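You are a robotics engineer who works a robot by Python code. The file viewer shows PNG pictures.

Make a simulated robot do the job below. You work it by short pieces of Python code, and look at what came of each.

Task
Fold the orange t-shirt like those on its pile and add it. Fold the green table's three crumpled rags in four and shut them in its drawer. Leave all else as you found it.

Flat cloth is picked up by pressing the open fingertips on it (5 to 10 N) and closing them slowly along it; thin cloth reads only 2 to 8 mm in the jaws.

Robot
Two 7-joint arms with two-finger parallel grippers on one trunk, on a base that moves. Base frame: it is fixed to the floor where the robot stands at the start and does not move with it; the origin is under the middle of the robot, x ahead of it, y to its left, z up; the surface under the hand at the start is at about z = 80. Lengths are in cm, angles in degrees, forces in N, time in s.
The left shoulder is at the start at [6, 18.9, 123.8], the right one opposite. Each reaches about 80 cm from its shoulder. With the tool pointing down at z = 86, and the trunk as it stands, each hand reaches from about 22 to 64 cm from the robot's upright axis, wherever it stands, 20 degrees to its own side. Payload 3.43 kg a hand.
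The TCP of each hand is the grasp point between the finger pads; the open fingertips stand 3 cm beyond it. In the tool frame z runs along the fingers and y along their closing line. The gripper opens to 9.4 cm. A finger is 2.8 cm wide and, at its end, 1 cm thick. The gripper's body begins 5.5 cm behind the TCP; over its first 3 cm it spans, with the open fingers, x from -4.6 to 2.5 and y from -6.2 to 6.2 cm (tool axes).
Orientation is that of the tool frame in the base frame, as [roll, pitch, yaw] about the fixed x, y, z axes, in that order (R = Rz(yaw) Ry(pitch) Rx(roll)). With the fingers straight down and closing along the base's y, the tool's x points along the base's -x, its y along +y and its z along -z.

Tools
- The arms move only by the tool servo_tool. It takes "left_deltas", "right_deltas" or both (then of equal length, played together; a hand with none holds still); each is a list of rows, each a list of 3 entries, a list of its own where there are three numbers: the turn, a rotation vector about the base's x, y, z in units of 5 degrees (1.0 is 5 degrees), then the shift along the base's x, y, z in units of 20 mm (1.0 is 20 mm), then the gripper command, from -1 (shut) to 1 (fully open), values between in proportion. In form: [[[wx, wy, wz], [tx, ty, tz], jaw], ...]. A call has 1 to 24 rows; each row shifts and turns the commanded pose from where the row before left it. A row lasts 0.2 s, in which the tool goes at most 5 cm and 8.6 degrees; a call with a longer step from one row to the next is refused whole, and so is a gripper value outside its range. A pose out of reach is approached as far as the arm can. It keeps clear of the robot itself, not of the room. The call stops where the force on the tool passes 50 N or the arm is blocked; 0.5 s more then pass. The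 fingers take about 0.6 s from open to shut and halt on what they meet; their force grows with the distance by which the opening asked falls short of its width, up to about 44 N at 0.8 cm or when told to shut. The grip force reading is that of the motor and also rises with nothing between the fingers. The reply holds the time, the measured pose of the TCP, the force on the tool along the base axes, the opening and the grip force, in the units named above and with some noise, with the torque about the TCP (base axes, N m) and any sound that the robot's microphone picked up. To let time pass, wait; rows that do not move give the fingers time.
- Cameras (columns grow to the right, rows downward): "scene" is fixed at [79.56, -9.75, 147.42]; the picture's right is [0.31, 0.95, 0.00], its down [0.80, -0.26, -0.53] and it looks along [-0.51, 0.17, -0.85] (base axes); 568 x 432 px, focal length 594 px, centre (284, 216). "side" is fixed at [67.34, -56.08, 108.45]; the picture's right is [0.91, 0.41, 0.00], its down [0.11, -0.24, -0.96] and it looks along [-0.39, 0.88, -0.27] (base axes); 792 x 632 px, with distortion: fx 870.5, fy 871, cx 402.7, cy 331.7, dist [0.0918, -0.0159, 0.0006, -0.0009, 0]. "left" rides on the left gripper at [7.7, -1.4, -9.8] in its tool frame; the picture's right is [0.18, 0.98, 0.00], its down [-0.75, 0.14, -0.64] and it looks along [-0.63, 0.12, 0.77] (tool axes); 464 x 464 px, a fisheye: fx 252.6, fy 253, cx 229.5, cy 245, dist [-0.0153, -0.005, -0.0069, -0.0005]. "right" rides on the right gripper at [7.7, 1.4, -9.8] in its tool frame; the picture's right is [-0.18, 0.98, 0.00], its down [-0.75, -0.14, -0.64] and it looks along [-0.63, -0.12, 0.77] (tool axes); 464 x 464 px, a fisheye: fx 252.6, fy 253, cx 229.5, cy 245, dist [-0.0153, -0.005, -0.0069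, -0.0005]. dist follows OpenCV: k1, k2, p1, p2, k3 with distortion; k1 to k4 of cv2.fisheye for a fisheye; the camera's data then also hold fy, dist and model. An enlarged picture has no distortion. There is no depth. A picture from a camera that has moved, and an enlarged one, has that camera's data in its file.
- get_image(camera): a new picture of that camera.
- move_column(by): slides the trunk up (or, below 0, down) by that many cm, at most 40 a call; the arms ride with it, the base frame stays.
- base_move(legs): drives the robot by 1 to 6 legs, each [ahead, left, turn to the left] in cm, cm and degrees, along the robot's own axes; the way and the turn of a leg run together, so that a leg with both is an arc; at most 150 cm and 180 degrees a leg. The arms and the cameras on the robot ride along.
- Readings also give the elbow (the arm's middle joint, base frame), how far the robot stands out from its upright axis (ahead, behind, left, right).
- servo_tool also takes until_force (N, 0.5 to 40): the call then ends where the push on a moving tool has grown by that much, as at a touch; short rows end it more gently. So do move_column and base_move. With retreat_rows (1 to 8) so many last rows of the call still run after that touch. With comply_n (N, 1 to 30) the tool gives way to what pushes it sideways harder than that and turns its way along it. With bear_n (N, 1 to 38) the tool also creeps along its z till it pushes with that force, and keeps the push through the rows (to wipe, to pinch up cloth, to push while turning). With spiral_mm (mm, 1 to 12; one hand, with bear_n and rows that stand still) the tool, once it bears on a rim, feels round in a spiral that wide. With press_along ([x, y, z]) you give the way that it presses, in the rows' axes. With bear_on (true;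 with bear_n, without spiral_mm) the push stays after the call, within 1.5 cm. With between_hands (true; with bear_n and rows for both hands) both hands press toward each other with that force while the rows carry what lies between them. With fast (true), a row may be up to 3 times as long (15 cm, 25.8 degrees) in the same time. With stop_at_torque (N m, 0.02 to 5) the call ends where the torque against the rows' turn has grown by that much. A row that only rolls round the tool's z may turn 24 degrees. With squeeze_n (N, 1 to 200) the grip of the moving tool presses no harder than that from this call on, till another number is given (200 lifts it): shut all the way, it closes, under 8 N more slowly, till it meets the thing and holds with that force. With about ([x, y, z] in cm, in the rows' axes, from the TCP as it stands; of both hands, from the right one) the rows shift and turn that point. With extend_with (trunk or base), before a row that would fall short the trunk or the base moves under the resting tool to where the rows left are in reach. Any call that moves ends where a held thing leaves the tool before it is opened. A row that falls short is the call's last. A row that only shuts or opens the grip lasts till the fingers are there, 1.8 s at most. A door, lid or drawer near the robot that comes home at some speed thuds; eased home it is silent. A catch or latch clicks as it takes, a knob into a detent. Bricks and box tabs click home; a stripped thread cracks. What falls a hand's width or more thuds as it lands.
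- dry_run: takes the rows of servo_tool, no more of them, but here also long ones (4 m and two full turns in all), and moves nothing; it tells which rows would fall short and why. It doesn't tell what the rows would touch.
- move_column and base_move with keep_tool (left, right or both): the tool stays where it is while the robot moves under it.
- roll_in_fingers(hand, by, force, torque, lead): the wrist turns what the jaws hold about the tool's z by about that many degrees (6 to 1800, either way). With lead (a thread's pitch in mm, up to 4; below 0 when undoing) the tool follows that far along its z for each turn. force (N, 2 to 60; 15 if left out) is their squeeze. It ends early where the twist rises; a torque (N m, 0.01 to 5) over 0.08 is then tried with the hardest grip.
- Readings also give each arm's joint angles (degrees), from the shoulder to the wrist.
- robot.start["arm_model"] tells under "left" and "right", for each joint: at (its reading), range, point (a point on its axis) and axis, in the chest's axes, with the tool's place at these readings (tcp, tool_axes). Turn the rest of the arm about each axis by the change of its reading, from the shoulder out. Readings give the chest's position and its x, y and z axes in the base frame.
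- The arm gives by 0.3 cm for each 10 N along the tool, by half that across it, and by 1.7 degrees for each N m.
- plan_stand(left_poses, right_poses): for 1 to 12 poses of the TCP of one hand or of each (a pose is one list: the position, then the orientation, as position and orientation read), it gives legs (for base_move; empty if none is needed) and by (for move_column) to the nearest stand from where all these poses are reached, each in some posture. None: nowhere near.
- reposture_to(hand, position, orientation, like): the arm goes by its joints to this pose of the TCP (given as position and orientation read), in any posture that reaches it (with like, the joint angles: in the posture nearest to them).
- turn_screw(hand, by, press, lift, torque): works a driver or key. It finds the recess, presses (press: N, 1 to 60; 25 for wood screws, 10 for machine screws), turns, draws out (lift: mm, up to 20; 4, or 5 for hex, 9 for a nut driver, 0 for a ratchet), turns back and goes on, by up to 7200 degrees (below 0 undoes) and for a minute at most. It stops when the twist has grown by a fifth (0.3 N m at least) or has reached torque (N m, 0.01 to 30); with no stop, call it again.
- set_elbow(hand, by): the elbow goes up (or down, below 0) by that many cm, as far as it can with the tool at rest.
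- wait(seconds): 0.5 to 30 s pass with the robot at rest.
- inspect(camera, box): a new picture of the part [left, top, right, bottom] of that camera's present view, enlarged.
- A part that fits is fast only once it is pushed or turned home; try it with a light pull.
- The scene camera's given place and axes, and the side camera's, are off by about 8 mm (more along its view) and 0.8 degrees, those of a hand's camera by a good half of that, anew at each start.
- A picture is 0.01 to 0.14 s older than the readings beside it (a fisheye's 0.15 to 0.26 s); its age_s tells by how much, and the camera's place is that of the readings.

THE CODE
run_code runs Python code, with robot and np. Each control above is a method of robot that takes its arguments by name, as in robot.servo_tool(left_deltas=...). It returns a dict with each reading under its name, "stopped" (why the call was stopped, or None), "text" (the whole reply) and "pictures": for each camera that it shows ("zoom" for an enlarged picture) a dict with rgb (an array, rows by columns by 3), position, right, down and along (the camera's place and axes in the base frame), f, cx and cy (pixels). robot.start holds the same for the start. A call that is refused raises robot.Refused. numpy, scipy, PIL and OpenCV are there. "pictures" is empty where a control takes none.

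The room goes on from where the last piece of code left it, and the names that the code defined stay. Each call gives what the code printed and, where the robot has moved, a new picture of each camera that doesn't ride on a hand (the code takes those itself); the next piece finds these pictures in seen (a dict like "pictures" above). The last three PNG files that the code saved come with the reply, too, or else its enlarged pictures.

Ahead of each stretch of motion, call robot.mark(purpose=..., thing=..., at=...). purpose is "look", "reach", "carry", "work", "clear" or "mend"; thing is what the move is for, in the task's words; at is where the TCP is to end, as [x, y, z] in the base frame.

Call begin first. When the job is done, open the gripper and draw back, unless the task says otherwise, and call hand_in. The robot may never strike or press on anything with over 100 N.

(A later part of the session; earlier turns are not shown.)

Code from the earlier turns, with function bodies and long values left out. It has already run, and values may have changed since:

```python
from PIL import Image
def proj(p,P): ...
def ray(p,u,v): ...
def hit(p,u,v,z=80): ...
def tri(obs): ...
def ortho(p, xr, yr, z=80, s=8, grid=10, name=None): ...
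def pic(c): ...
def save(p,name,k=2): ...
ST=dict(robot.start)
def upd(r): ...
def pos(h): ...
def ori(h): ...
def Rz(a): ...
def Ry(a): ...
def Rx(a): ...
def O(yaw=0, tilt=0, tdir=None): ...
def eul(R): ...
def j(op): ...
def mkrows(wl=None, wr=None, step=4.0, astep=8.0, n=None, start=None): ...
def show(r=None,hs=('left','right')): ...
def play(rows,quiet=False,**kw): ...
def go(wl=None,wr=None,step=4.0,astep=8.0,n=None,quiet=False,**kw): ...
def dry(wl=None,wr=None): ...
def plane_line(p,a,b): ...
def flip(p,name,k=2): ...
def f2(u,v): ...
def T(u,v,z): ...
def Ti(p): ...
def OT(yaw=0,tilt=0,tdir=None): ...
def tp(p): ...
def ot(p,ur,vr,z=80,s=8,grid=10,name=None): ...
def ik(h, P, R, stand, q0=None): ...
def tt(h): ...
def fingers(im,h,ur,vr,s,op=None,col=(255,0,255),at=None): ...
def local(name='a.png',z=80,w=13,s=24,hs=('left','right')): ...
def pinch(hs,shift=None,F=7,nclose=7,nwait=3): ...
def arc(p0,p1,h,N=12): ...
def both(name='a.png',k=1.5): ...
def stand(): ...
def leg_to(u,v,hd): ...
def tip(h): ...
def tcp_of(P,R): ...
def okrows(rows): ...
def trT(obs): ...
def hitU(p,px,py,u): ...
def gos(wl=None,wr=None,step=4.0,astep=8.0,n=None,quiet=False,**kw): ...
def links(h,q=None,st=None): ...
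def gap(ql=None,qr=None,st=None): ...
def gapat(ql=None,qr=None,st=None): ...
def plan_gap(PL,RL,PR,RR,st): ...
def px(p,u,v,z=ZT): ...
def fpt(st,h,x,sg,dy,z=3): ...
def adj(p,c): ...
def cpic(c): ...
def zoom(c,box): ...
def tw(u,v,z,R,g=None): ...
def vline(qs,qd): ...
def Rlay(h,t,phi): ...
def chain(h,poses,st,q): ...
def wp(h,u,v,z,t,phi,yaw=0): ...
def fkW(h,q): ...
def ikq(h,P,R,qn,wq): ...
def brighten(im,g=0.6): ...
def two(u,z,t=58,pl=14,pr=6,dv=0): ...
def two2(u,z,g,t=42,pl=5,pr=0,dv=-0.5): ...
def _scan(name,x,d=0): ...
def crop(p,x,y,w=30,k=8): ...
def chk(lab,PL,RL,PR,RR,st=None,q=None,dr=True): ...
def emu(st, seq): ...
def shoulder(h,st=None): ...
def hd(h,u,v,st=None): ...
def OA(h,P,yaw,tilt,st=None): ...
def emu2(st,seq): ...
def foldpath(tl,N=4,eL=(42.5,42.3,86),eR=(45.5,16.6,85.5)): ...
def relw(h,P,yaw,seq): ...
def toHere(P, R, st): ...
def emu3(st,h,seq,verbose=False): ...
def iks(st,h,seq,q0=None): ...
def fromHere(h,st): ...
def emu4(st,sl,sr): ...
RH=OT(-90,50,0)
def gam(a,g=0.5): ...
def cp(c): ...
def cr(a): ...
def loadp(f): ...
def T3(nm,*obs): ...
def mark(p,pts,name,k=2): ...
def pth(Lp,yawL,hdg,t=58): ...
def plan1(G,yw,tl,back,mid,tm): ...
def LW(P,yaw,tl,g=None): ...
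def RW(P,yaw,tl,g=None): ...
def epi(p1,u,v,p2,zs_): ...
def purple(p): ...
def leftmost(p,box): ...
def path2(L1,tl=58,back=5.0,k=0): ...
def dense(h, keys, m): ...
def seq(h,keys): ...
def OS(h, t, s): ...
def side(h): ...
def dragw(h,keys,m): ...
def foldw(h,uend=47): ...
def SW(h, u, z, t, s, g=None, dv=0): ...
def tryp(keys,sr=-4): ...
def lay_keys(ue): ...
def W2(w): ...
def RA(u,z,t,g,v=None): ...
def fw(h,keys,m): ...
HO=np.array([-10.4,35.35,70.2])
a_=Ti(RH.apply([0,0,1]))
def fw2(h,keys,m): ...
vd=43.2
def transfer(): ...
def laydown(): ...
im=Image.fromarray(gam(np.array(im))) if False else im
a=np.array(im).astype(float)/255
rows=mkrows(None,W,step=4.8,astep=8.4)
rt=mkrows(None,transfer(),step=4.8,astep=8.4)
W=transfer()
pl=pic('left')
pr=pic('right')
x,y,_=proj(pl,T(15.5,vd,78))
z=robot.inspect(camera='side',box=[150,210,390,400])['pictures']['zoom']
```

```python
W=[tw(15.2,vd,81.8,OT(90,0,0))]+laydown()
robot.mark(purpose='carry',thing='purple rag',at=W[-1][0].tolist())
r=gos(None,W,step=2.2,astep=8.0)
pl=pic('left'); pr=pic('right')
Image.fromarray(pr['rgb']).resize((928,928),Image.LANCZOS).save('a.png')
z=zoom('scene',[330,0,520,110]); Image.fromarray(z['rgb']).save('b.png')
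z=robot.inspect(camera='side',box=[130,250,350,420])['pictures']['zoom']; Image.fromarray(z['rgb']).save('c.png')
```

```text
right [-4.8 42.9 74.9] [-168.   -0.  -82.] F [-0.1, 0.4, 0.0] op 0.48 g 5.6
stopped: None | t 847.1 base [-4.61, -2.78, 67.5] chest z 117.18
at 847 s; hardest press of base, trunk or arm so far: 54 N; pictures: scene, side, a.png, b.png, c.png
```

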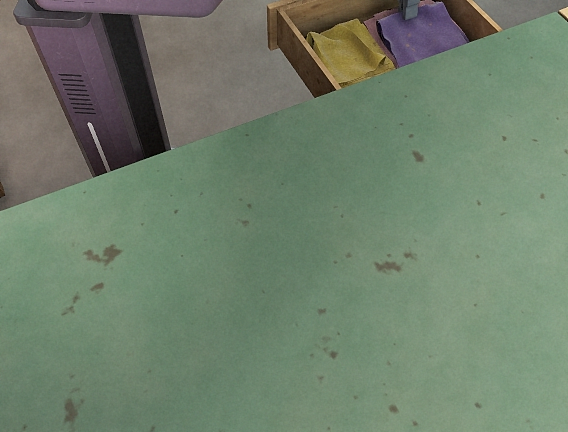

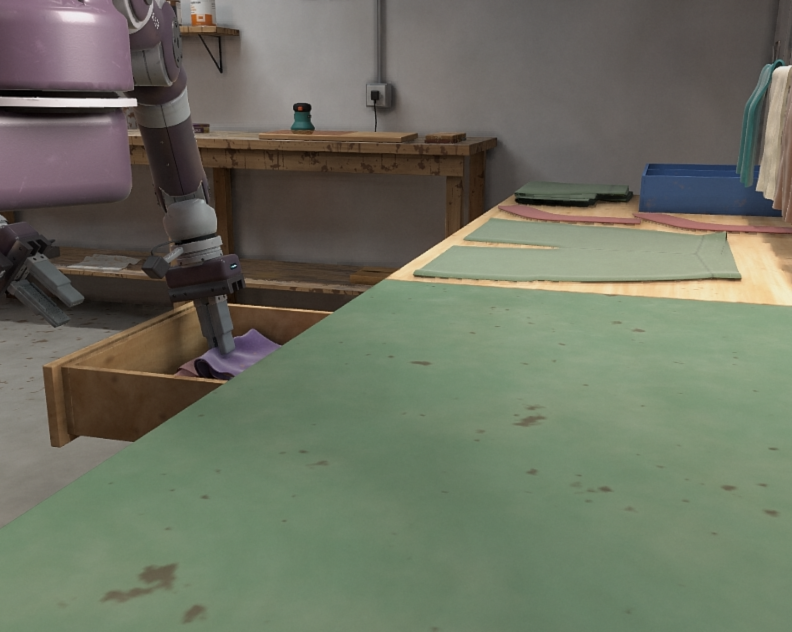

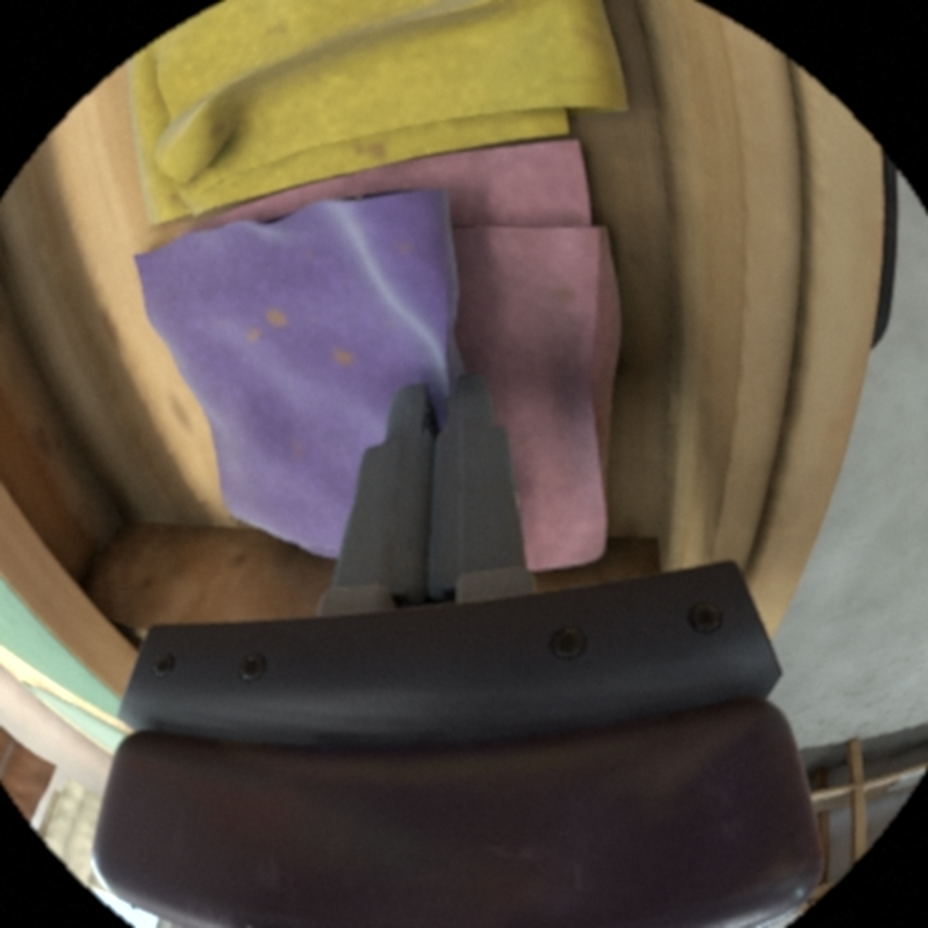

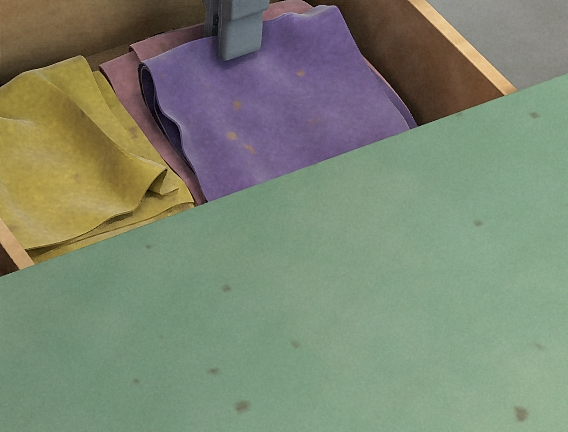

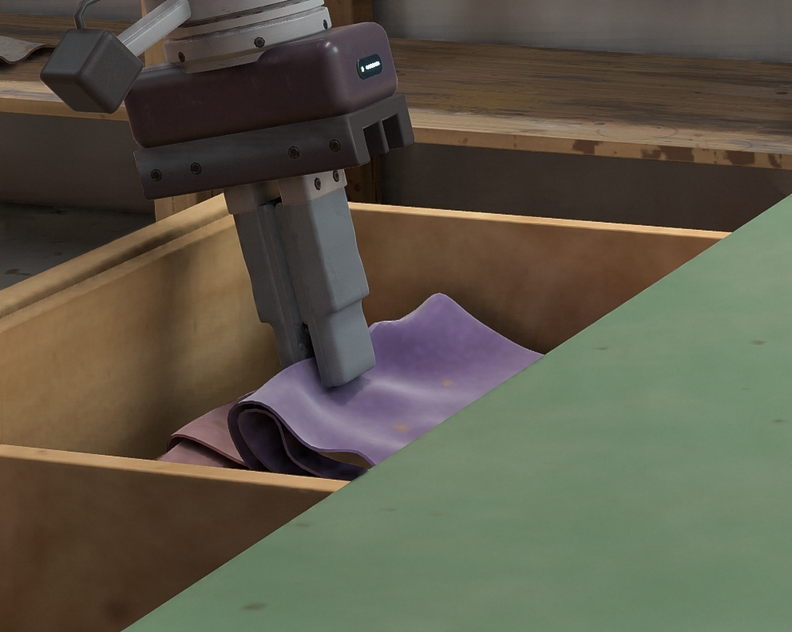

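```python
W=[tw(0.7,vd,71.8,OT(90,12,0),-1),tw(0.0,vd,72.0,OT(90,12,0),j(2.2)),tw(-0.8,vd,73.6,OT(90,12,0),j(2.2)),tw(-0.5,vd,78,OT(90,8,0),j(2.2)),tw(3,vd-1,84,OT(90,0,0),j(3))]
robot.mark(purpose='clear',thing='purple rag',at=W[-1][0].tolist())
r=gos(None,W,step=2.5,n=[1,3,2,2,3])
pr=pic('right')
Image.fromarray(pr['rgb']).resize((928,928),Image.LANCZOS).save('a.png')
z=zoom('scene',[330,0,520,110]); Image.fromarray(z['rgb']).save('b.png')
zs=zoom('side',[130,250,350,420]); Image.fromarray(zs['rgb']).save('c.png')
```

```text
right [-2.5 42.3 87.1] [-180.    0.  -82.] F [-0.2, 0.4, -0.1] op 3.03 g 0.0
stopped: None | t 849.8 base [-4.61, -2.78, 67.5] chest z 117.16
at 850 s; hardest press of base, trunk or arm so far: 54 N; pictures: scene, side, a.png, b.png, c.png
```

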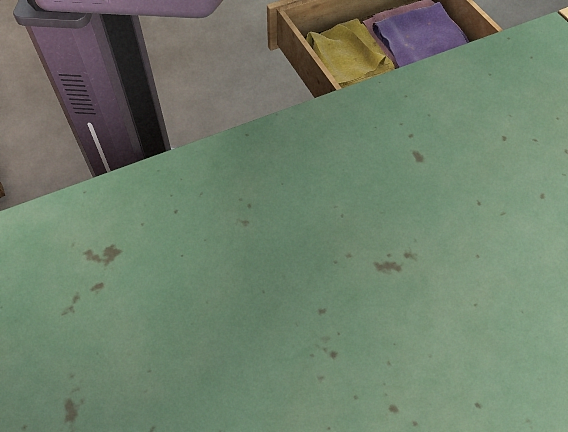

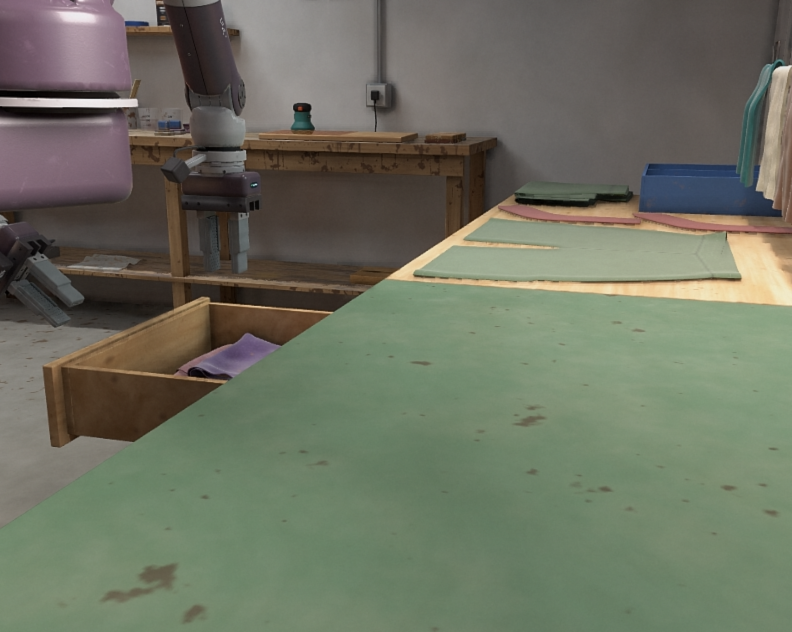

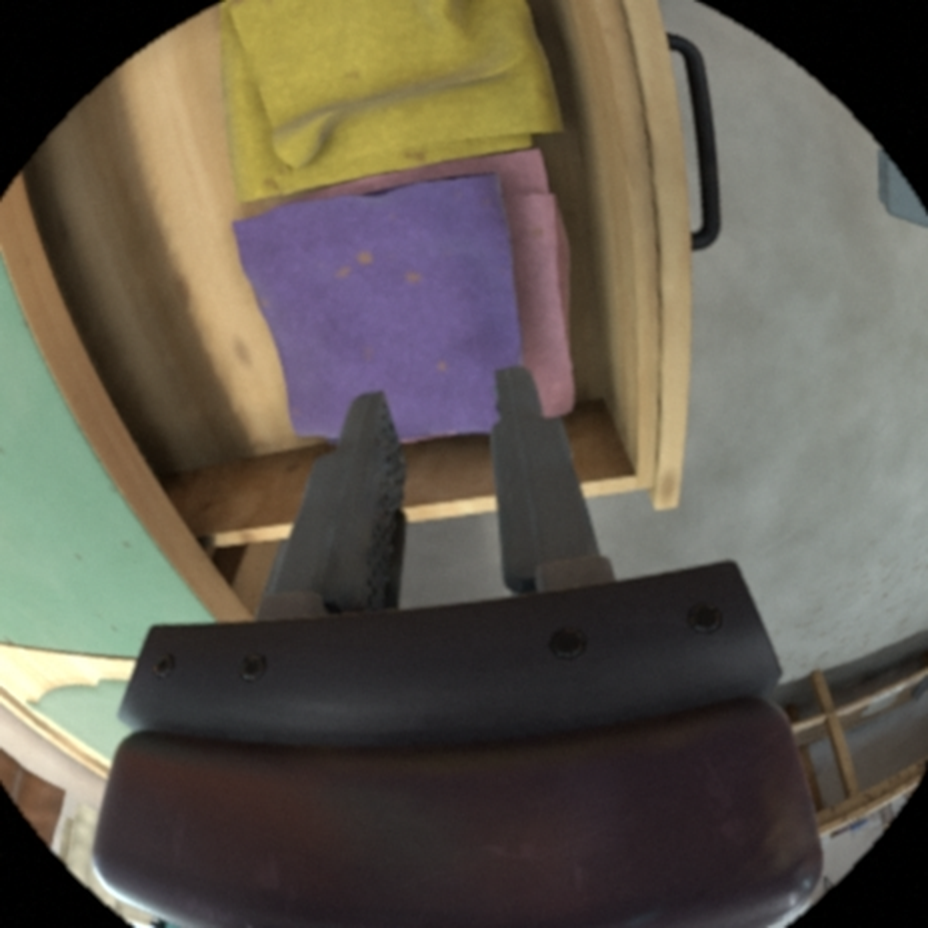

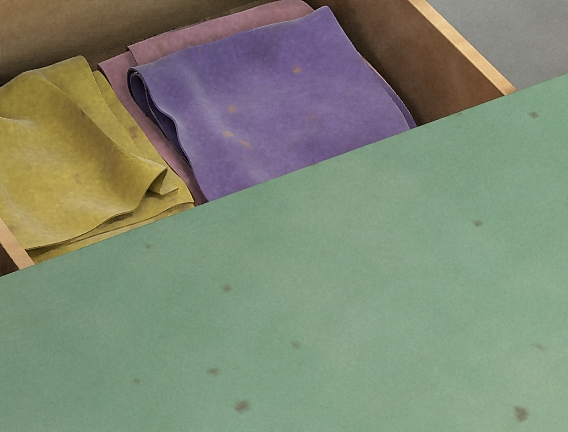

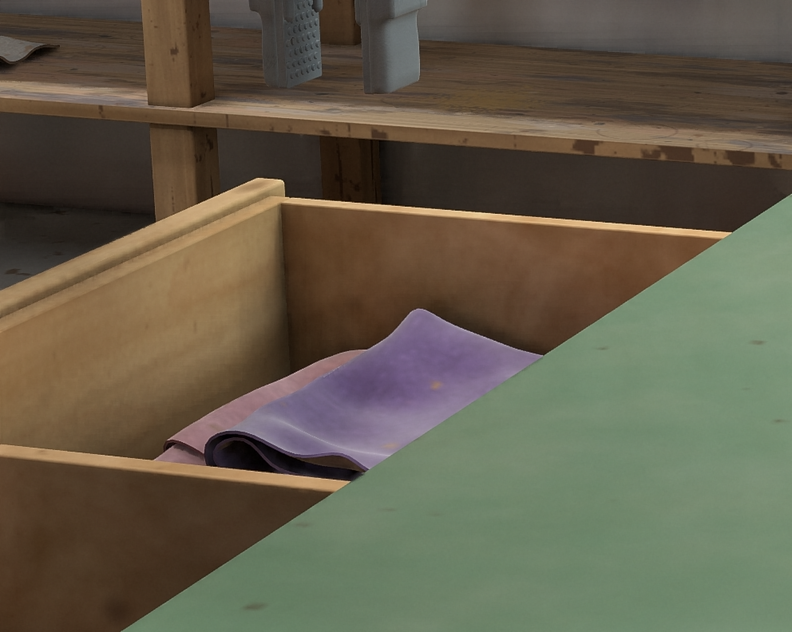

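```python
zc=zoom('scene',[330,0,520,110]); zs=zoom('side',[130,250,350,420])
try:
    print('purple far corner',Ti(tri([(zc,(325,7)),(zs,(418,309))])))
except Exception as e: print(e)
pr=pic('right')
im=ot(pr,(-12,32),(14,58),z=69.5,s=20,grid=5); Image.fromarray(im).save('a.png')
z=robot.inspect(camera='right',box=[90,0,300,130])['pictures']['zoom']; Image.fromarray(z['rgb']).resize((928,int(928*z['rgb'].shape[0]/z['rgb'].shape[1])),Image.LANCZOS).save('b.png')
z=zoom('scene',[295,5,405,95]); Image.fromarray(z['rgb']).save('c.png')
```

```text
not enough values to unpack (expected 3, got 2)
at 850 s; hardest press of base, trunk or arm so far: 54 N; pictures: a.png, b.png, c.png
```

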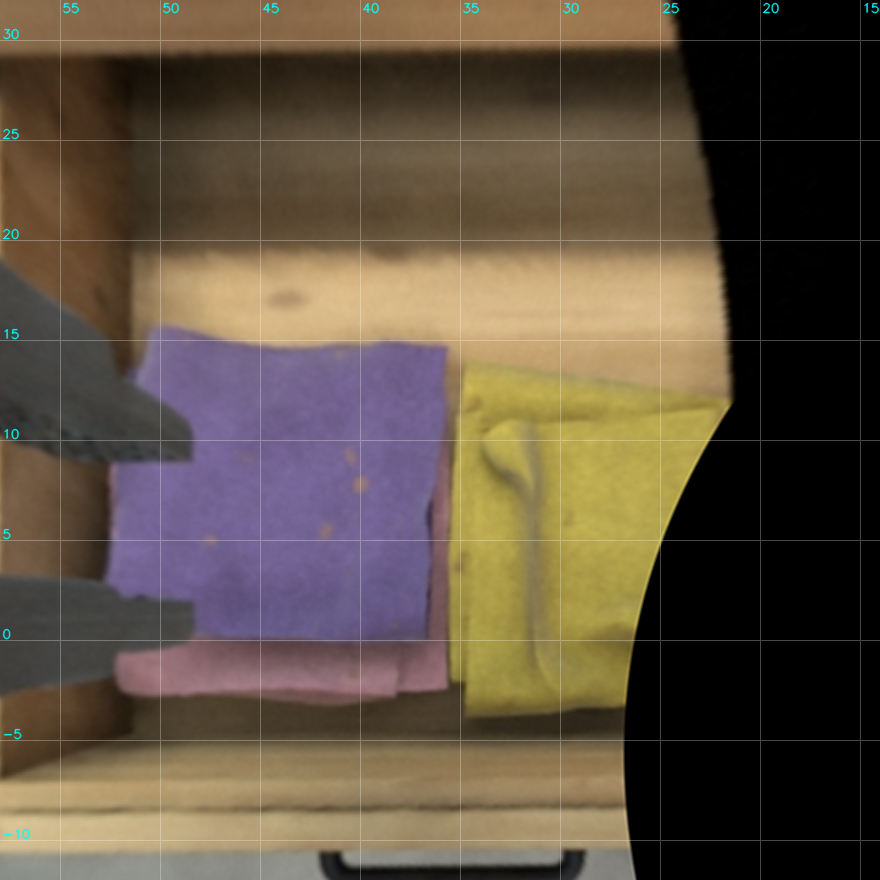

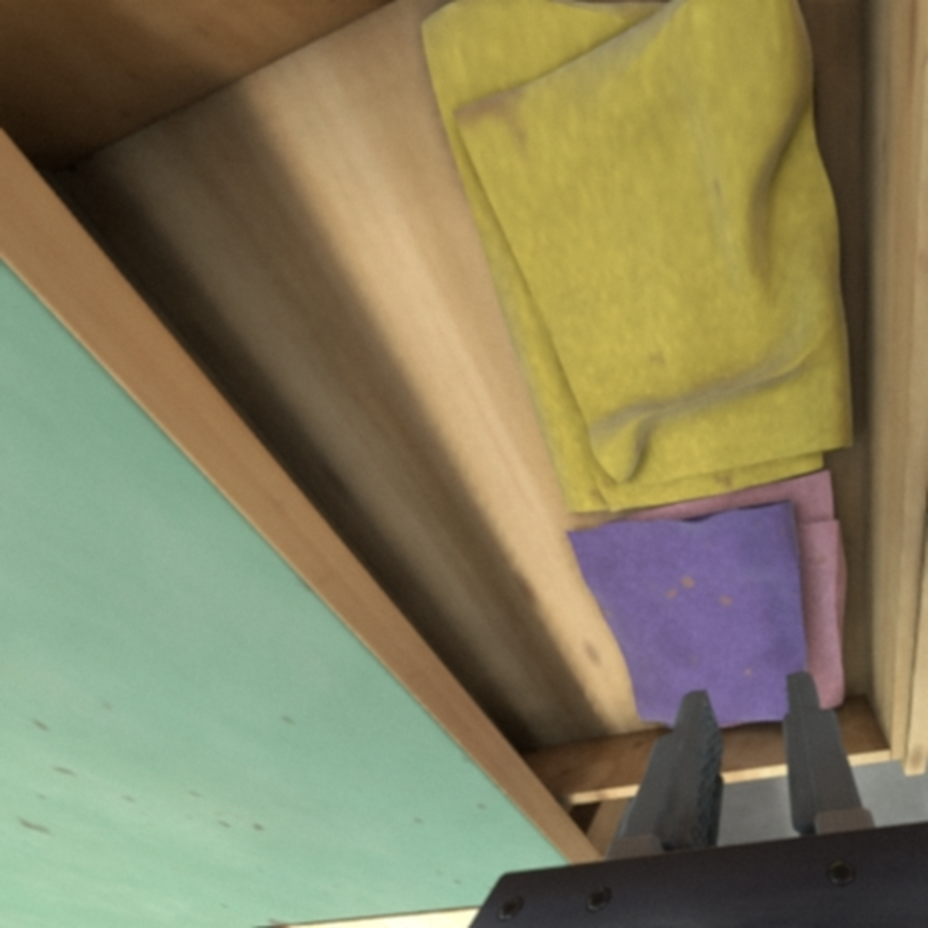

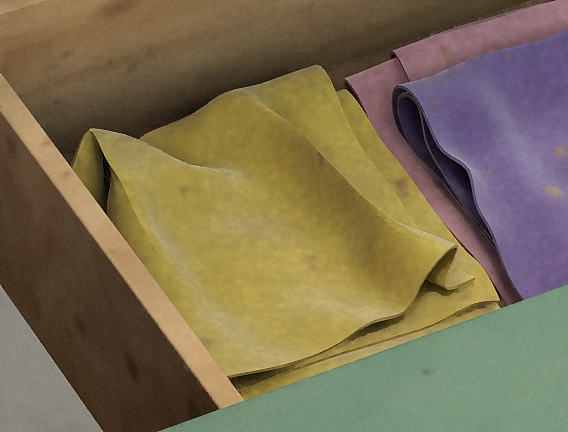

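```python
X,e=tri([(zc,325,7),(zs,418,309)]); print('purple far corner',Ti(X),e)
W=[tw(6,30,85.5,OT(88,0,0),j(3))]
robot.mark(purpose='clear',thing='purple rag',at=W[-1][0].tolist())
r=gos(None,W,step=3.5)
pr=pic('right')
im=ot(pr,(-10,20),(14,44),z=69,s=30,grid=5); Image.fromarray(im).save('a.png')
x,y,_=proj(pr,T(4,28,69)); print(x,y)
zy=zoom('right',[x-90,max(y-90,0),x+90,max(y-90,0)+180]); Image.fromarray(zy['rgb']).resize((928,928),Image.LANCZOS).save('b.png')
zc=zoom('scene',[295,5,405,95]); Image.fromarray(zc['rgb']).resize((1136,864),Image.LANCZOS).save('c.png')
```

```text
purple far corner [ 2.43422455 47.69874627 72.80153058] [0.14238279540593973, 0.14238279540593404]
right [ 2.  30.5 88.5] [180.   0. -85.] F [-0.2, 0.5, 0.2] op 3.03 g 0.0
stopped: None | t 851.0 base [-4.61, -2.78, 67.5] chest z 117.17
240.86232657589738 116.17643588396228
at 851 s; hardest press of base, trunk or arm so far: 54 N; pictures: scene, side, a.png, b.png, c.png
```

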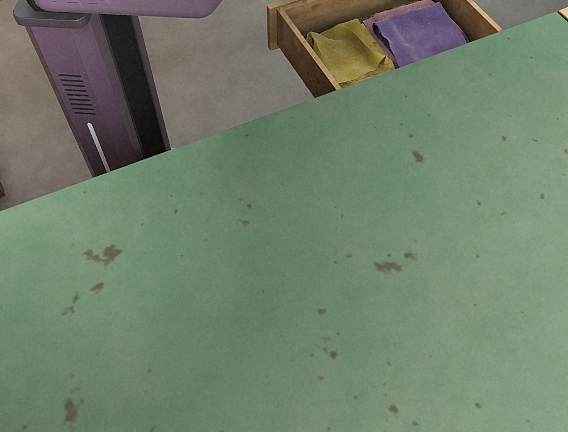

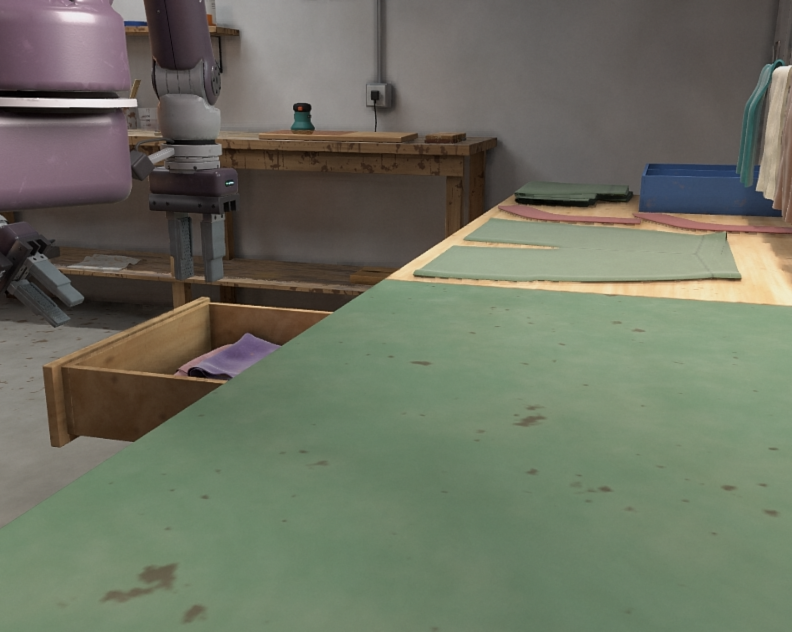

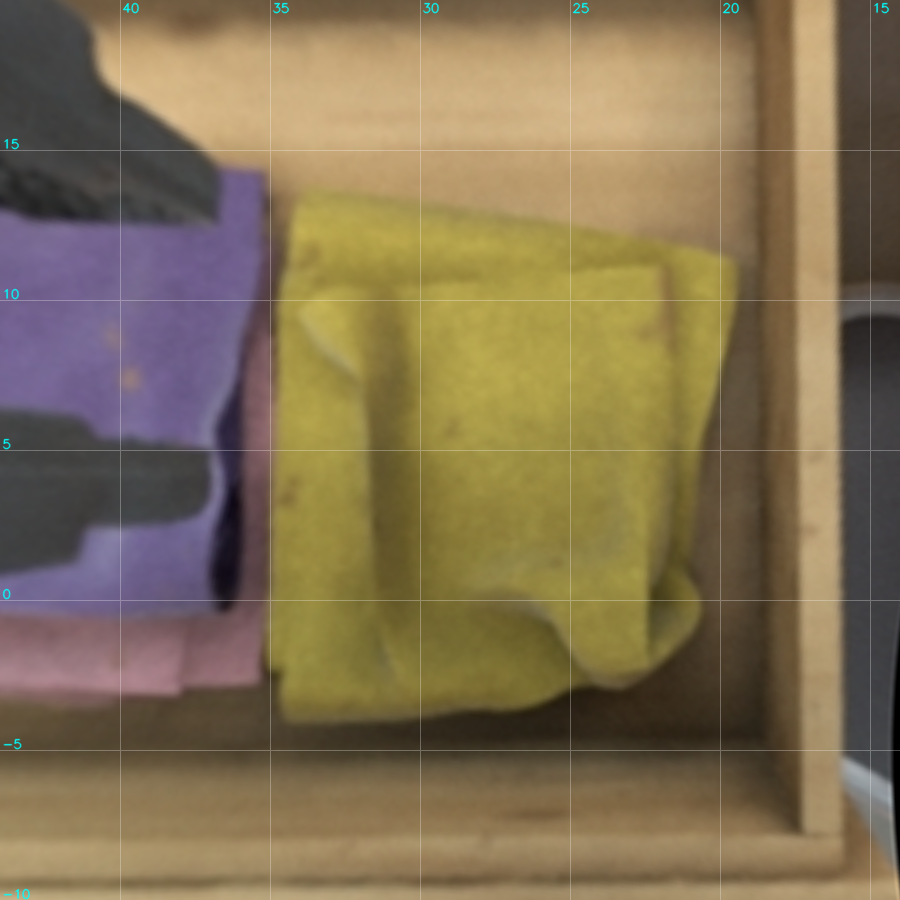

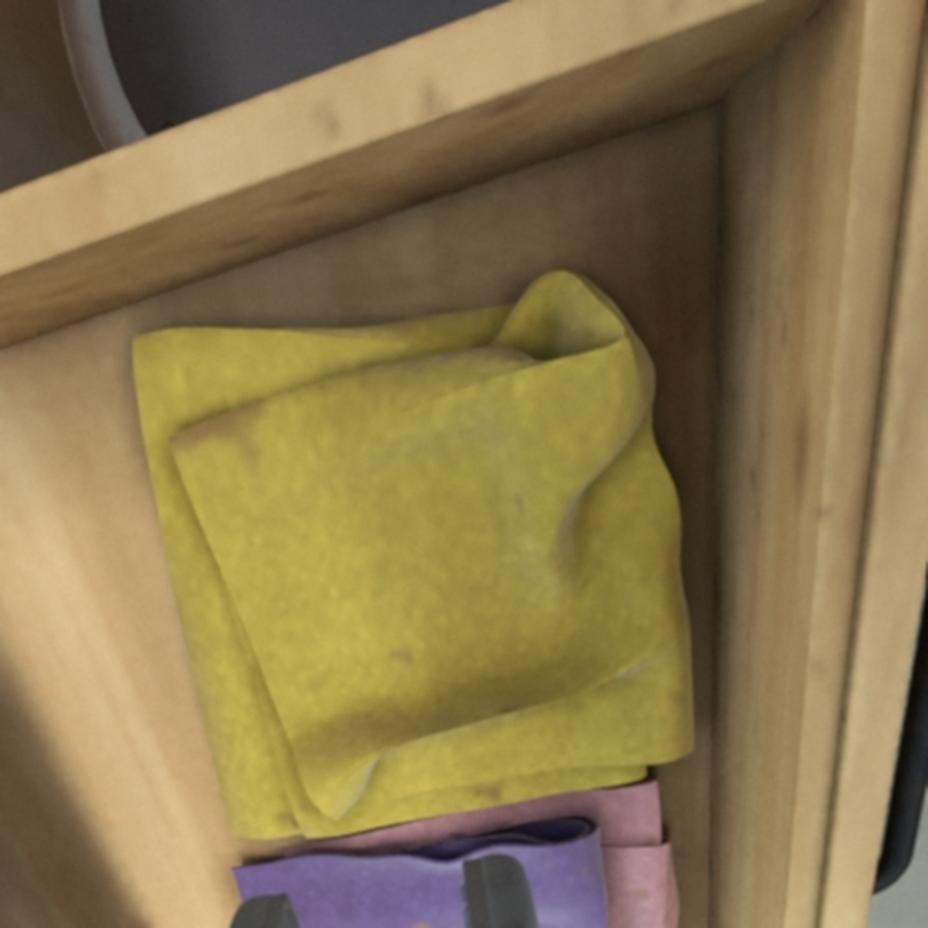

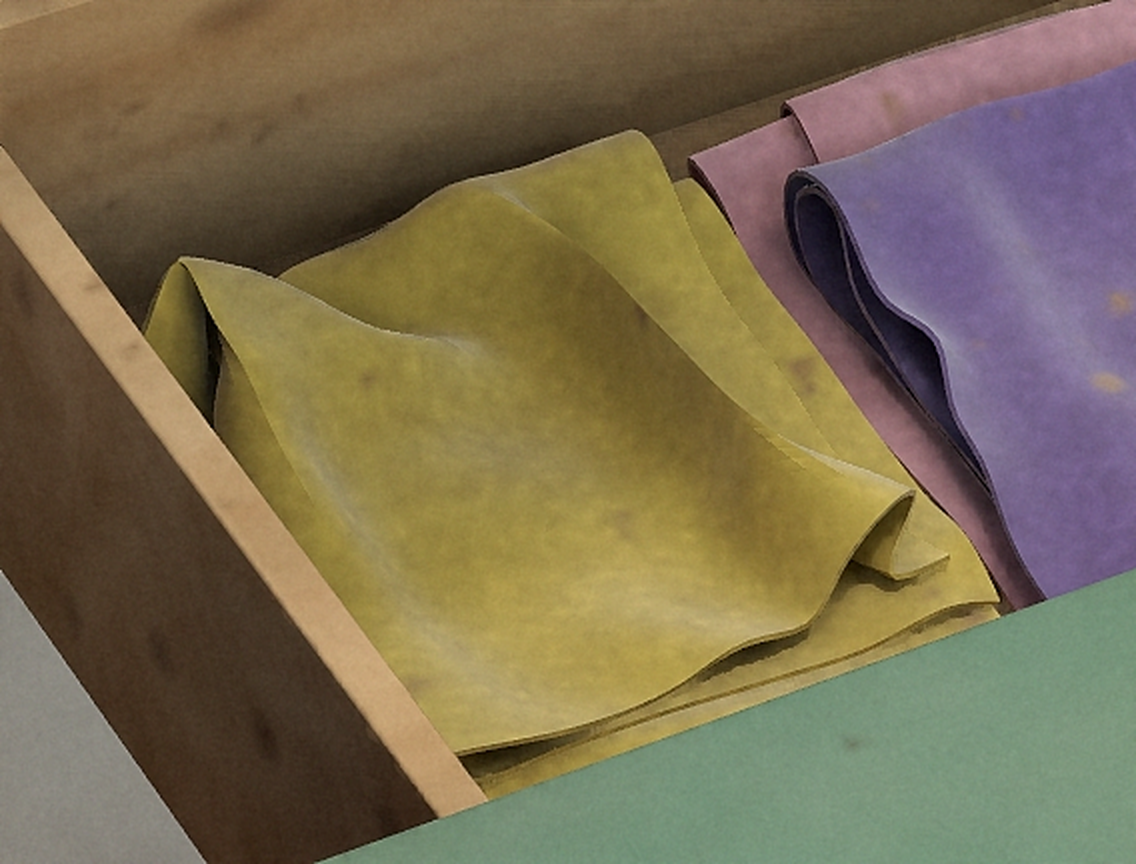

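```python
print(HO,a_)
HOa=np.array(HO,float); aa=np.array(a_,float)
wl=[tw(*(HOa-9*aa),RH,j(3)),tw(*(HOa-4*aa),RH,j(3))]
wr=[RW((17,21,89),62,0,j(6)),RW((29,2,92),30,0,1.0)]
rows=mkrows(wl,wr); print(len(rows['left']),okrows(rows))
robot.mark(purpose='reach',thing='drawer',at=wl[-1][0].tolist())
r=gos(wl,wr)
pl=pic('left'); Image.fromarray(pl['rgb']).resize((928,928),Image.LANCZOS).save('a.png')
zs=zoom('side',[0,280,220,460]); Image.fromarray(zs['rgb']).save('c.png')
```

```text
[-10.4   35.35  70.2 ] [ 7.66044443e-01 -2.38154350e-17 -6.42787610e-01]
right hand would fall short: row 7, 8, 9, 10 (row 7: the arm would meet the robot's body; short by 2.0 cm and 3.0 degrees; the last pose is in reach with the trunk moved by -10.0 cm; with extend_with the robot looks for a place from which the rows are in reach)
10 False
right hand would fall short: row 7, 8, 9, 10 (row 7: the arm would meet the robot's body; short by 2.0 cm and 3.0 degrees; the last pose is in reach with the trunk moved by -10.0 cm; with extend_with the robot looks for a place from which the rows are in reach)
Traceback (most recent call last):
  File "code345", line 7, in <module>
    r=gos(wl,wr)
  File "code42", line 5, in gos
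    if not okrows(rows): raise RuntimeError('out of reach; not moved')
                         ^^^^^^^^^^^^^^^^^^^^^^^^^^^^^^^^^^^^^^^^^^^^^
RuntimeError: out of reach; not moved
at 851 s; hardest press of base, trunk or arm so far: 54 N; pictures: scene, side
```

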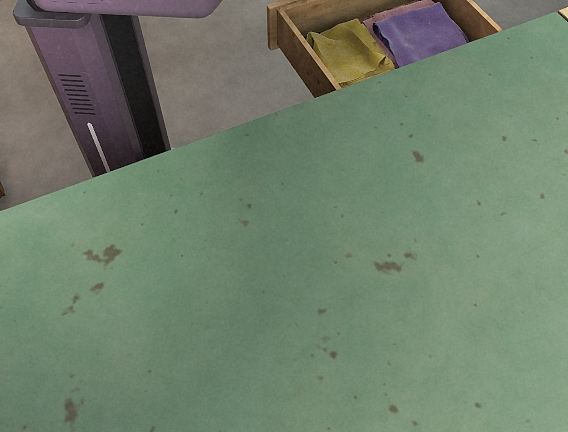

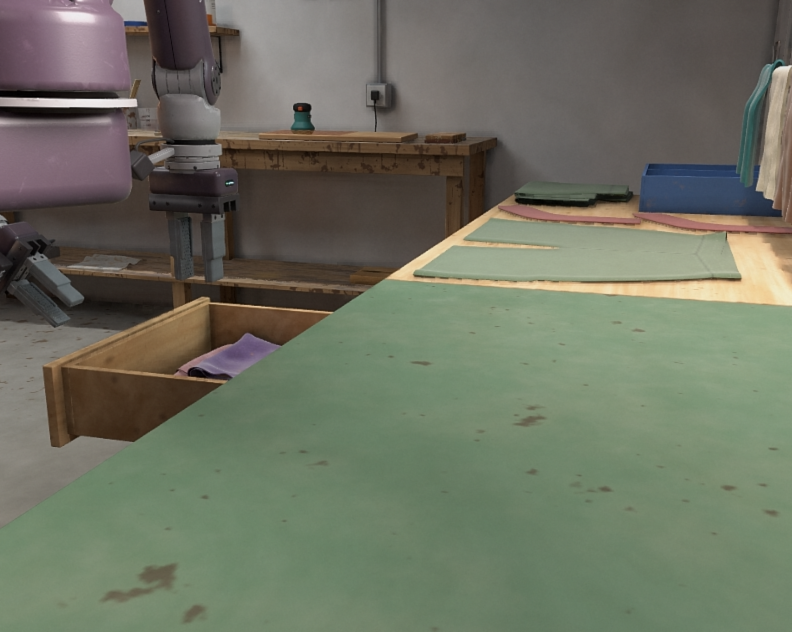

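```python
wr=[RW((25,27,90),62,0,j(6)),RW((42,8,93),28,0,1.0)]
rows=mkrows(wl,wr,step=4.5); print(len(rows['left']),okrows(rows))
robot.mark(purpose='reach',thing='drawer',at=wl[-1][0].tolist())
r=gos(wl,wr,step=4.5)
pl=pic('left'); Image.fromarray(pl['rgb']).resize((928,928),Image.LANCZOS).save('a.png')
zs=zoom('side',[0,280,220,460]); Image.fromarray(zs['rgb']).save('c.png')
```

```text
11 True
left [-20.2  33.   74.7] [130.   0.  97.] F [-1.2, -1.0, -0.4] op 3.0 g 0.0
right [40.6 13.4 96. ] [ 180.   -0. -145.] F [0.0, 0.3, 0.1] op 9.4 g 0.1
stopped: None | t 853.7 base [-4.62, -2.78, 67.5] chest z 117.16
at 854 s; hardest press of base, trunk or arm so far: 54 N; pictures: scene, side, a.png, c.png
```

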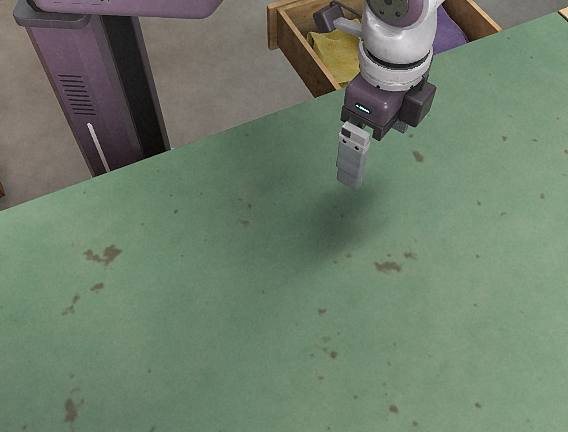

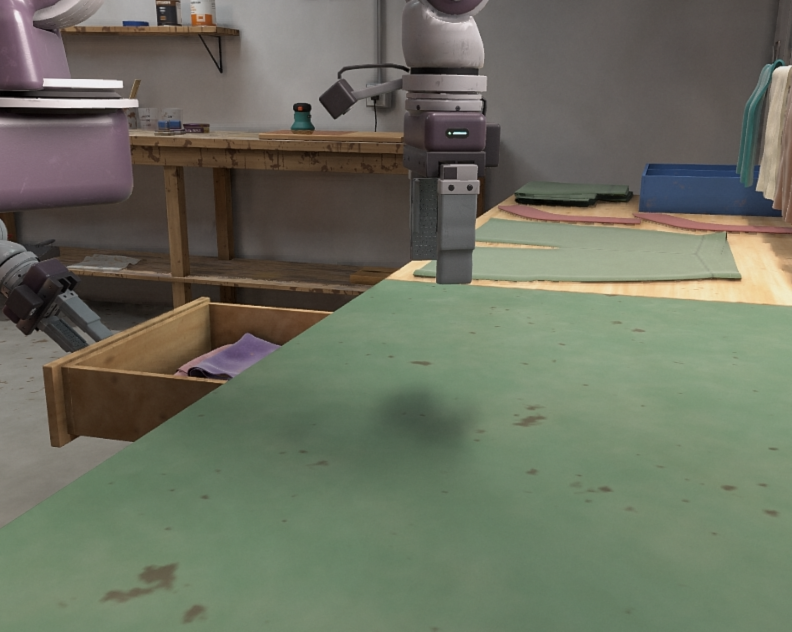

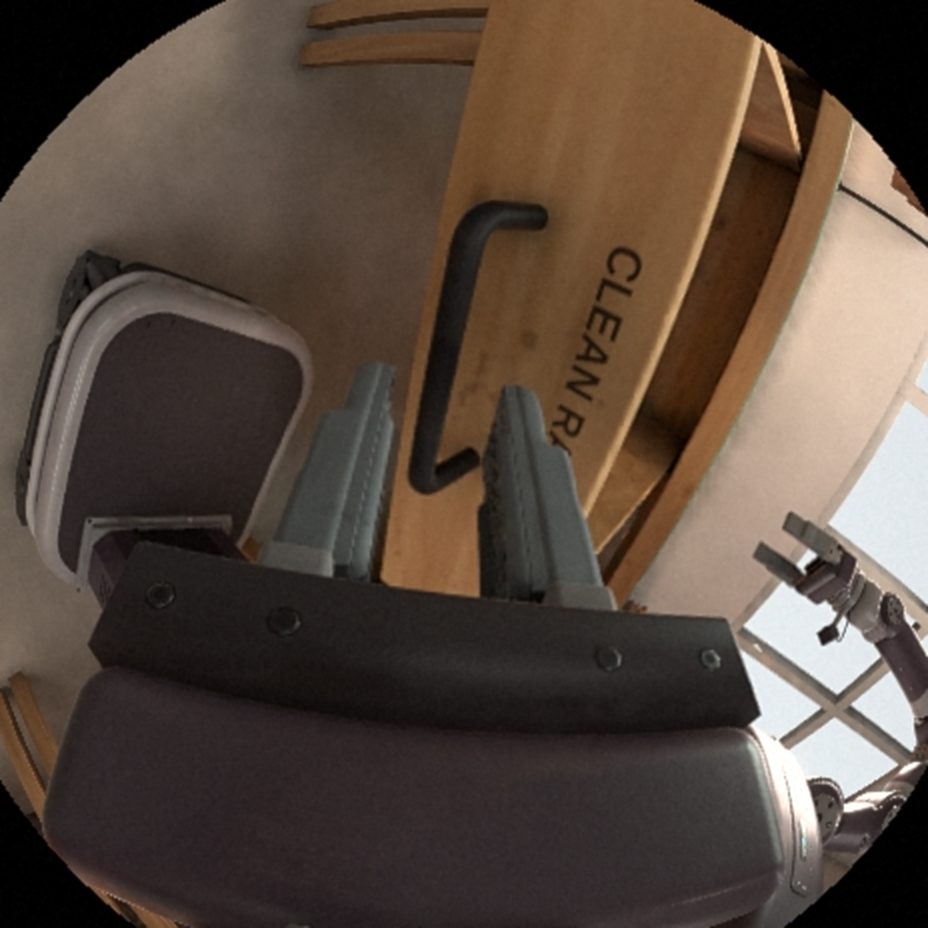

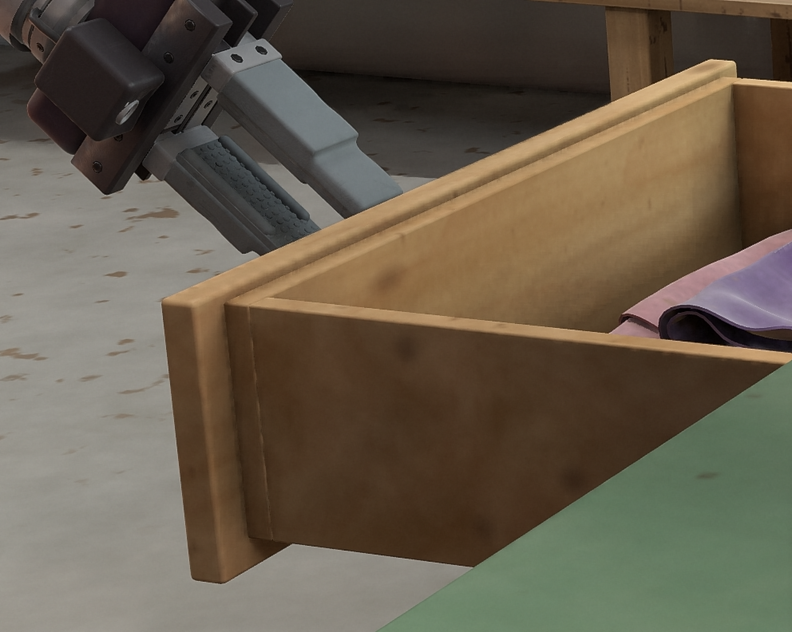

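```python
w=tw(*HOa,RH,j(3))
robot.mark(purpose='reach',thing='drawer',at=w[0].tolist())
r=gos([w],None,step=1.0,until_force=6)
if not r['stopped']:
    r=play({'left':[[[0,0,0],[0,0,0],-1.0]]},comply_n=8)
print(Ti(tip('left')))
pl=pic('left'); Image.fromarray(pl['rgb']).resize((928,928),Image.LANCZOS).save('a.png')
```

```text
left [-17.3  33.5  72.1] [130.  -0.  97.] F [-0.7, -1.2, -0.5] op 3.0 g 0.1
stopped: None | t 856.2 base [-4.61, -2.78, 67.5] chest z 117.16
left [-17.3  33.5  72.2] [130.   0.  98.] F [0.3, -0.1, 3.1] op 1.07 g 43.9
stopped: None | t 856.8 base [-4.61, -2.78, 67.5] chest z 117.18
[-10.44309343  35.50318276  70.21363873]
at 857 s; hardest press of base, trunk or arm so far: 54 N; pictures: scene, side, a.png
```

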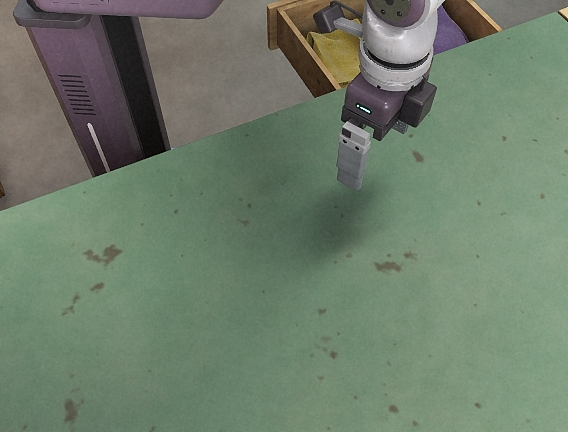

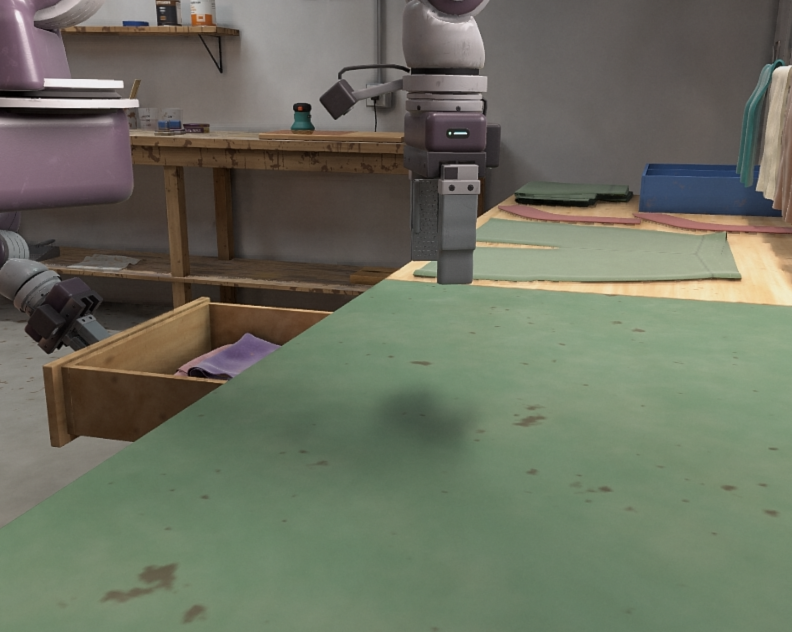

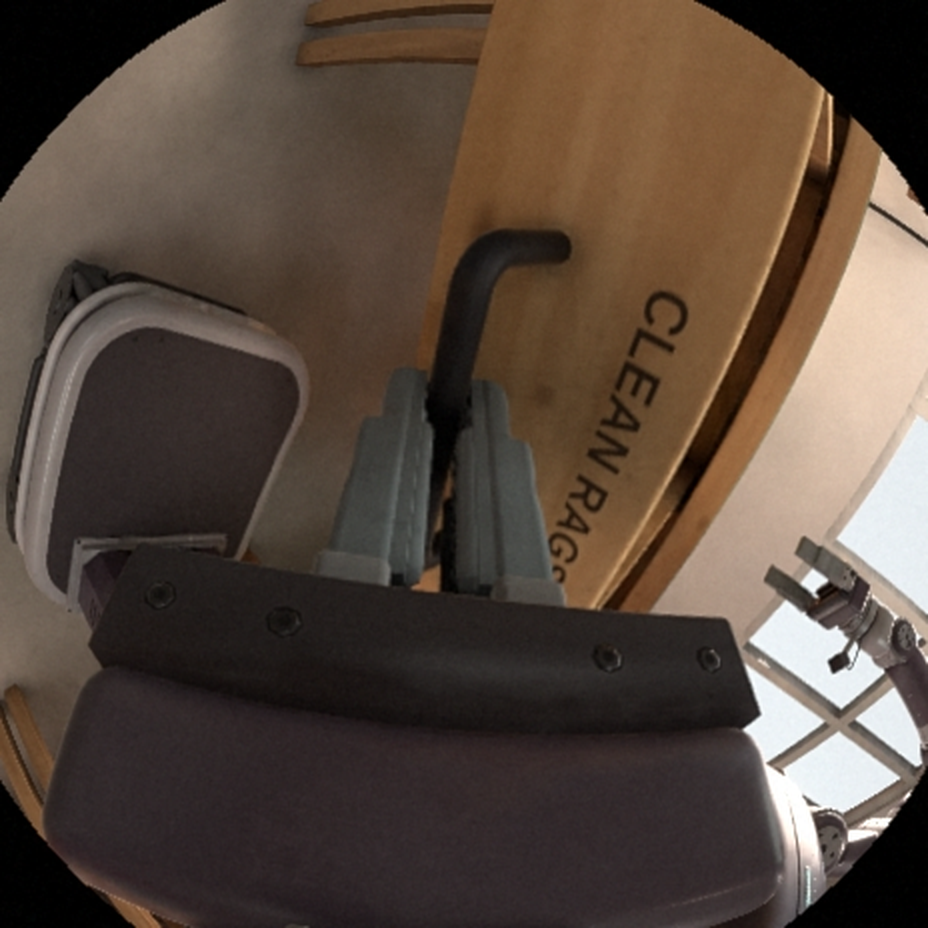

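```python
U=np.array(T(1,0,0))-np.array(T(0,0,0))
steps=[0.6,1.2,1.8]+[2.1]*9+[1.8,1.2,0.7]
print(sum(steps))
rows={'left':[[[0,0,0],(U*s/2).tolist(),-1.0] for s in steps]}
assert okrows(rows)
robot.mark(purpose='work',thing='drawer',at=tw(17.9,35.4,70.3,RH)[0].tolist())
r=play(rows,comply_n=10)
print(Ti(tip('left'))); print([l for l in r['text'].split('\n') if 'sound' in l or 'heard' in l])
if not r['stopped'] and np.linalg.norm(ST['left_ft_force'])<15:
    rows={'left':[[[0,0,0],(U*0.3/2).tolist(),-1.0]]*11}
    r=play(rows,until_force=9)
    print(Ti(tip('left'))); print(r['text'])
pl=pic('left'); Image.fromarray(pl['rgb']).resize((928,928),Image.LANCZOS).save('a.png')
```

```text
26.2
left [ 8.6 36.9 72.3] [130.  -0.  98.] F [-3.2, -0.3, 5.9] op 1.07 g 44.5
stopped: None | t 860.2 base [-4.62, -2.78, 67.5] chest z 117.17
[15.68085865 35.48698111 70.33567748]
[]
left [10.9 37.2 72.2] [130.  -0.  98.] F [-2.5, 0.2, 0.9] op 1.07 g 43.9
stopped: stopped in row 10 (left hand): the force on the tool changed by as much as was asked; the commanded pose now lies on the row's line, as far along as the tool got | t 862.7 base [-4.6, -2.78, 67.5] chest z 117.17
[17.93050069 35.49437081 70.32164011]
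time: 862.7
left_position: [10.87, 37.2, 72.25]
left_orientation: [130.0, -0.1, 98.2]
left_ft_force: [-2.5, 0.2, 0.9]
left_torque: [0.2, -0.08, 0.4]
left_opening: 1.07
left_grasp_force: 43.9
left_joint angles: [-9.1, 67.6, 50.4, 65.9, -47.6, -52.6, -94.0]
left_elbow: [-5.6, 33.51, 112.69]
right_position: [40.72, 13.38, 95.95]
right_orientation: [180.0, -0.1, -144.6]
right_ft_force: [0.2, 0.2, -0.3]
right_torque: [-0.03, 0.02, -0.01]
right_opening: 9.4
right_grasp_force: 0.1
right_joint angles: [33.3, 16.4, 30.4, 113.3, 0.0, 20.1, -1.3]
right_elbow: [30.29, 6.3, 140.8]
left joints allow a turn about the tool's z of: [100.0, -270.0]
trunk travel left (down, up): [-74.4, 24.6]
robot x, y, heading: [-4.6, -2.78, 67.5]
stands out: [46.0, 26.0, 26.0, 42.0]
chest position: [-4.57, -2.23, 117.17]
chest axes: [[0.3843, 0.9232, -0.0013], [-0.9232, 0.3843, 0.0003], [0.0007, 0.0011, 1.0]]
heard: thud
hardest press of base, trunk or arm so far: 54 N
stops so far: 3
stopped in row 10 (left hand): the force on the tool changed by as much as was asked; the commanded pose now lies on the row's line, as far along as the tool got
at 863 s; hardest press of base, trunk or arm so far: 54 N; pictures: scene, side, a.png
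```

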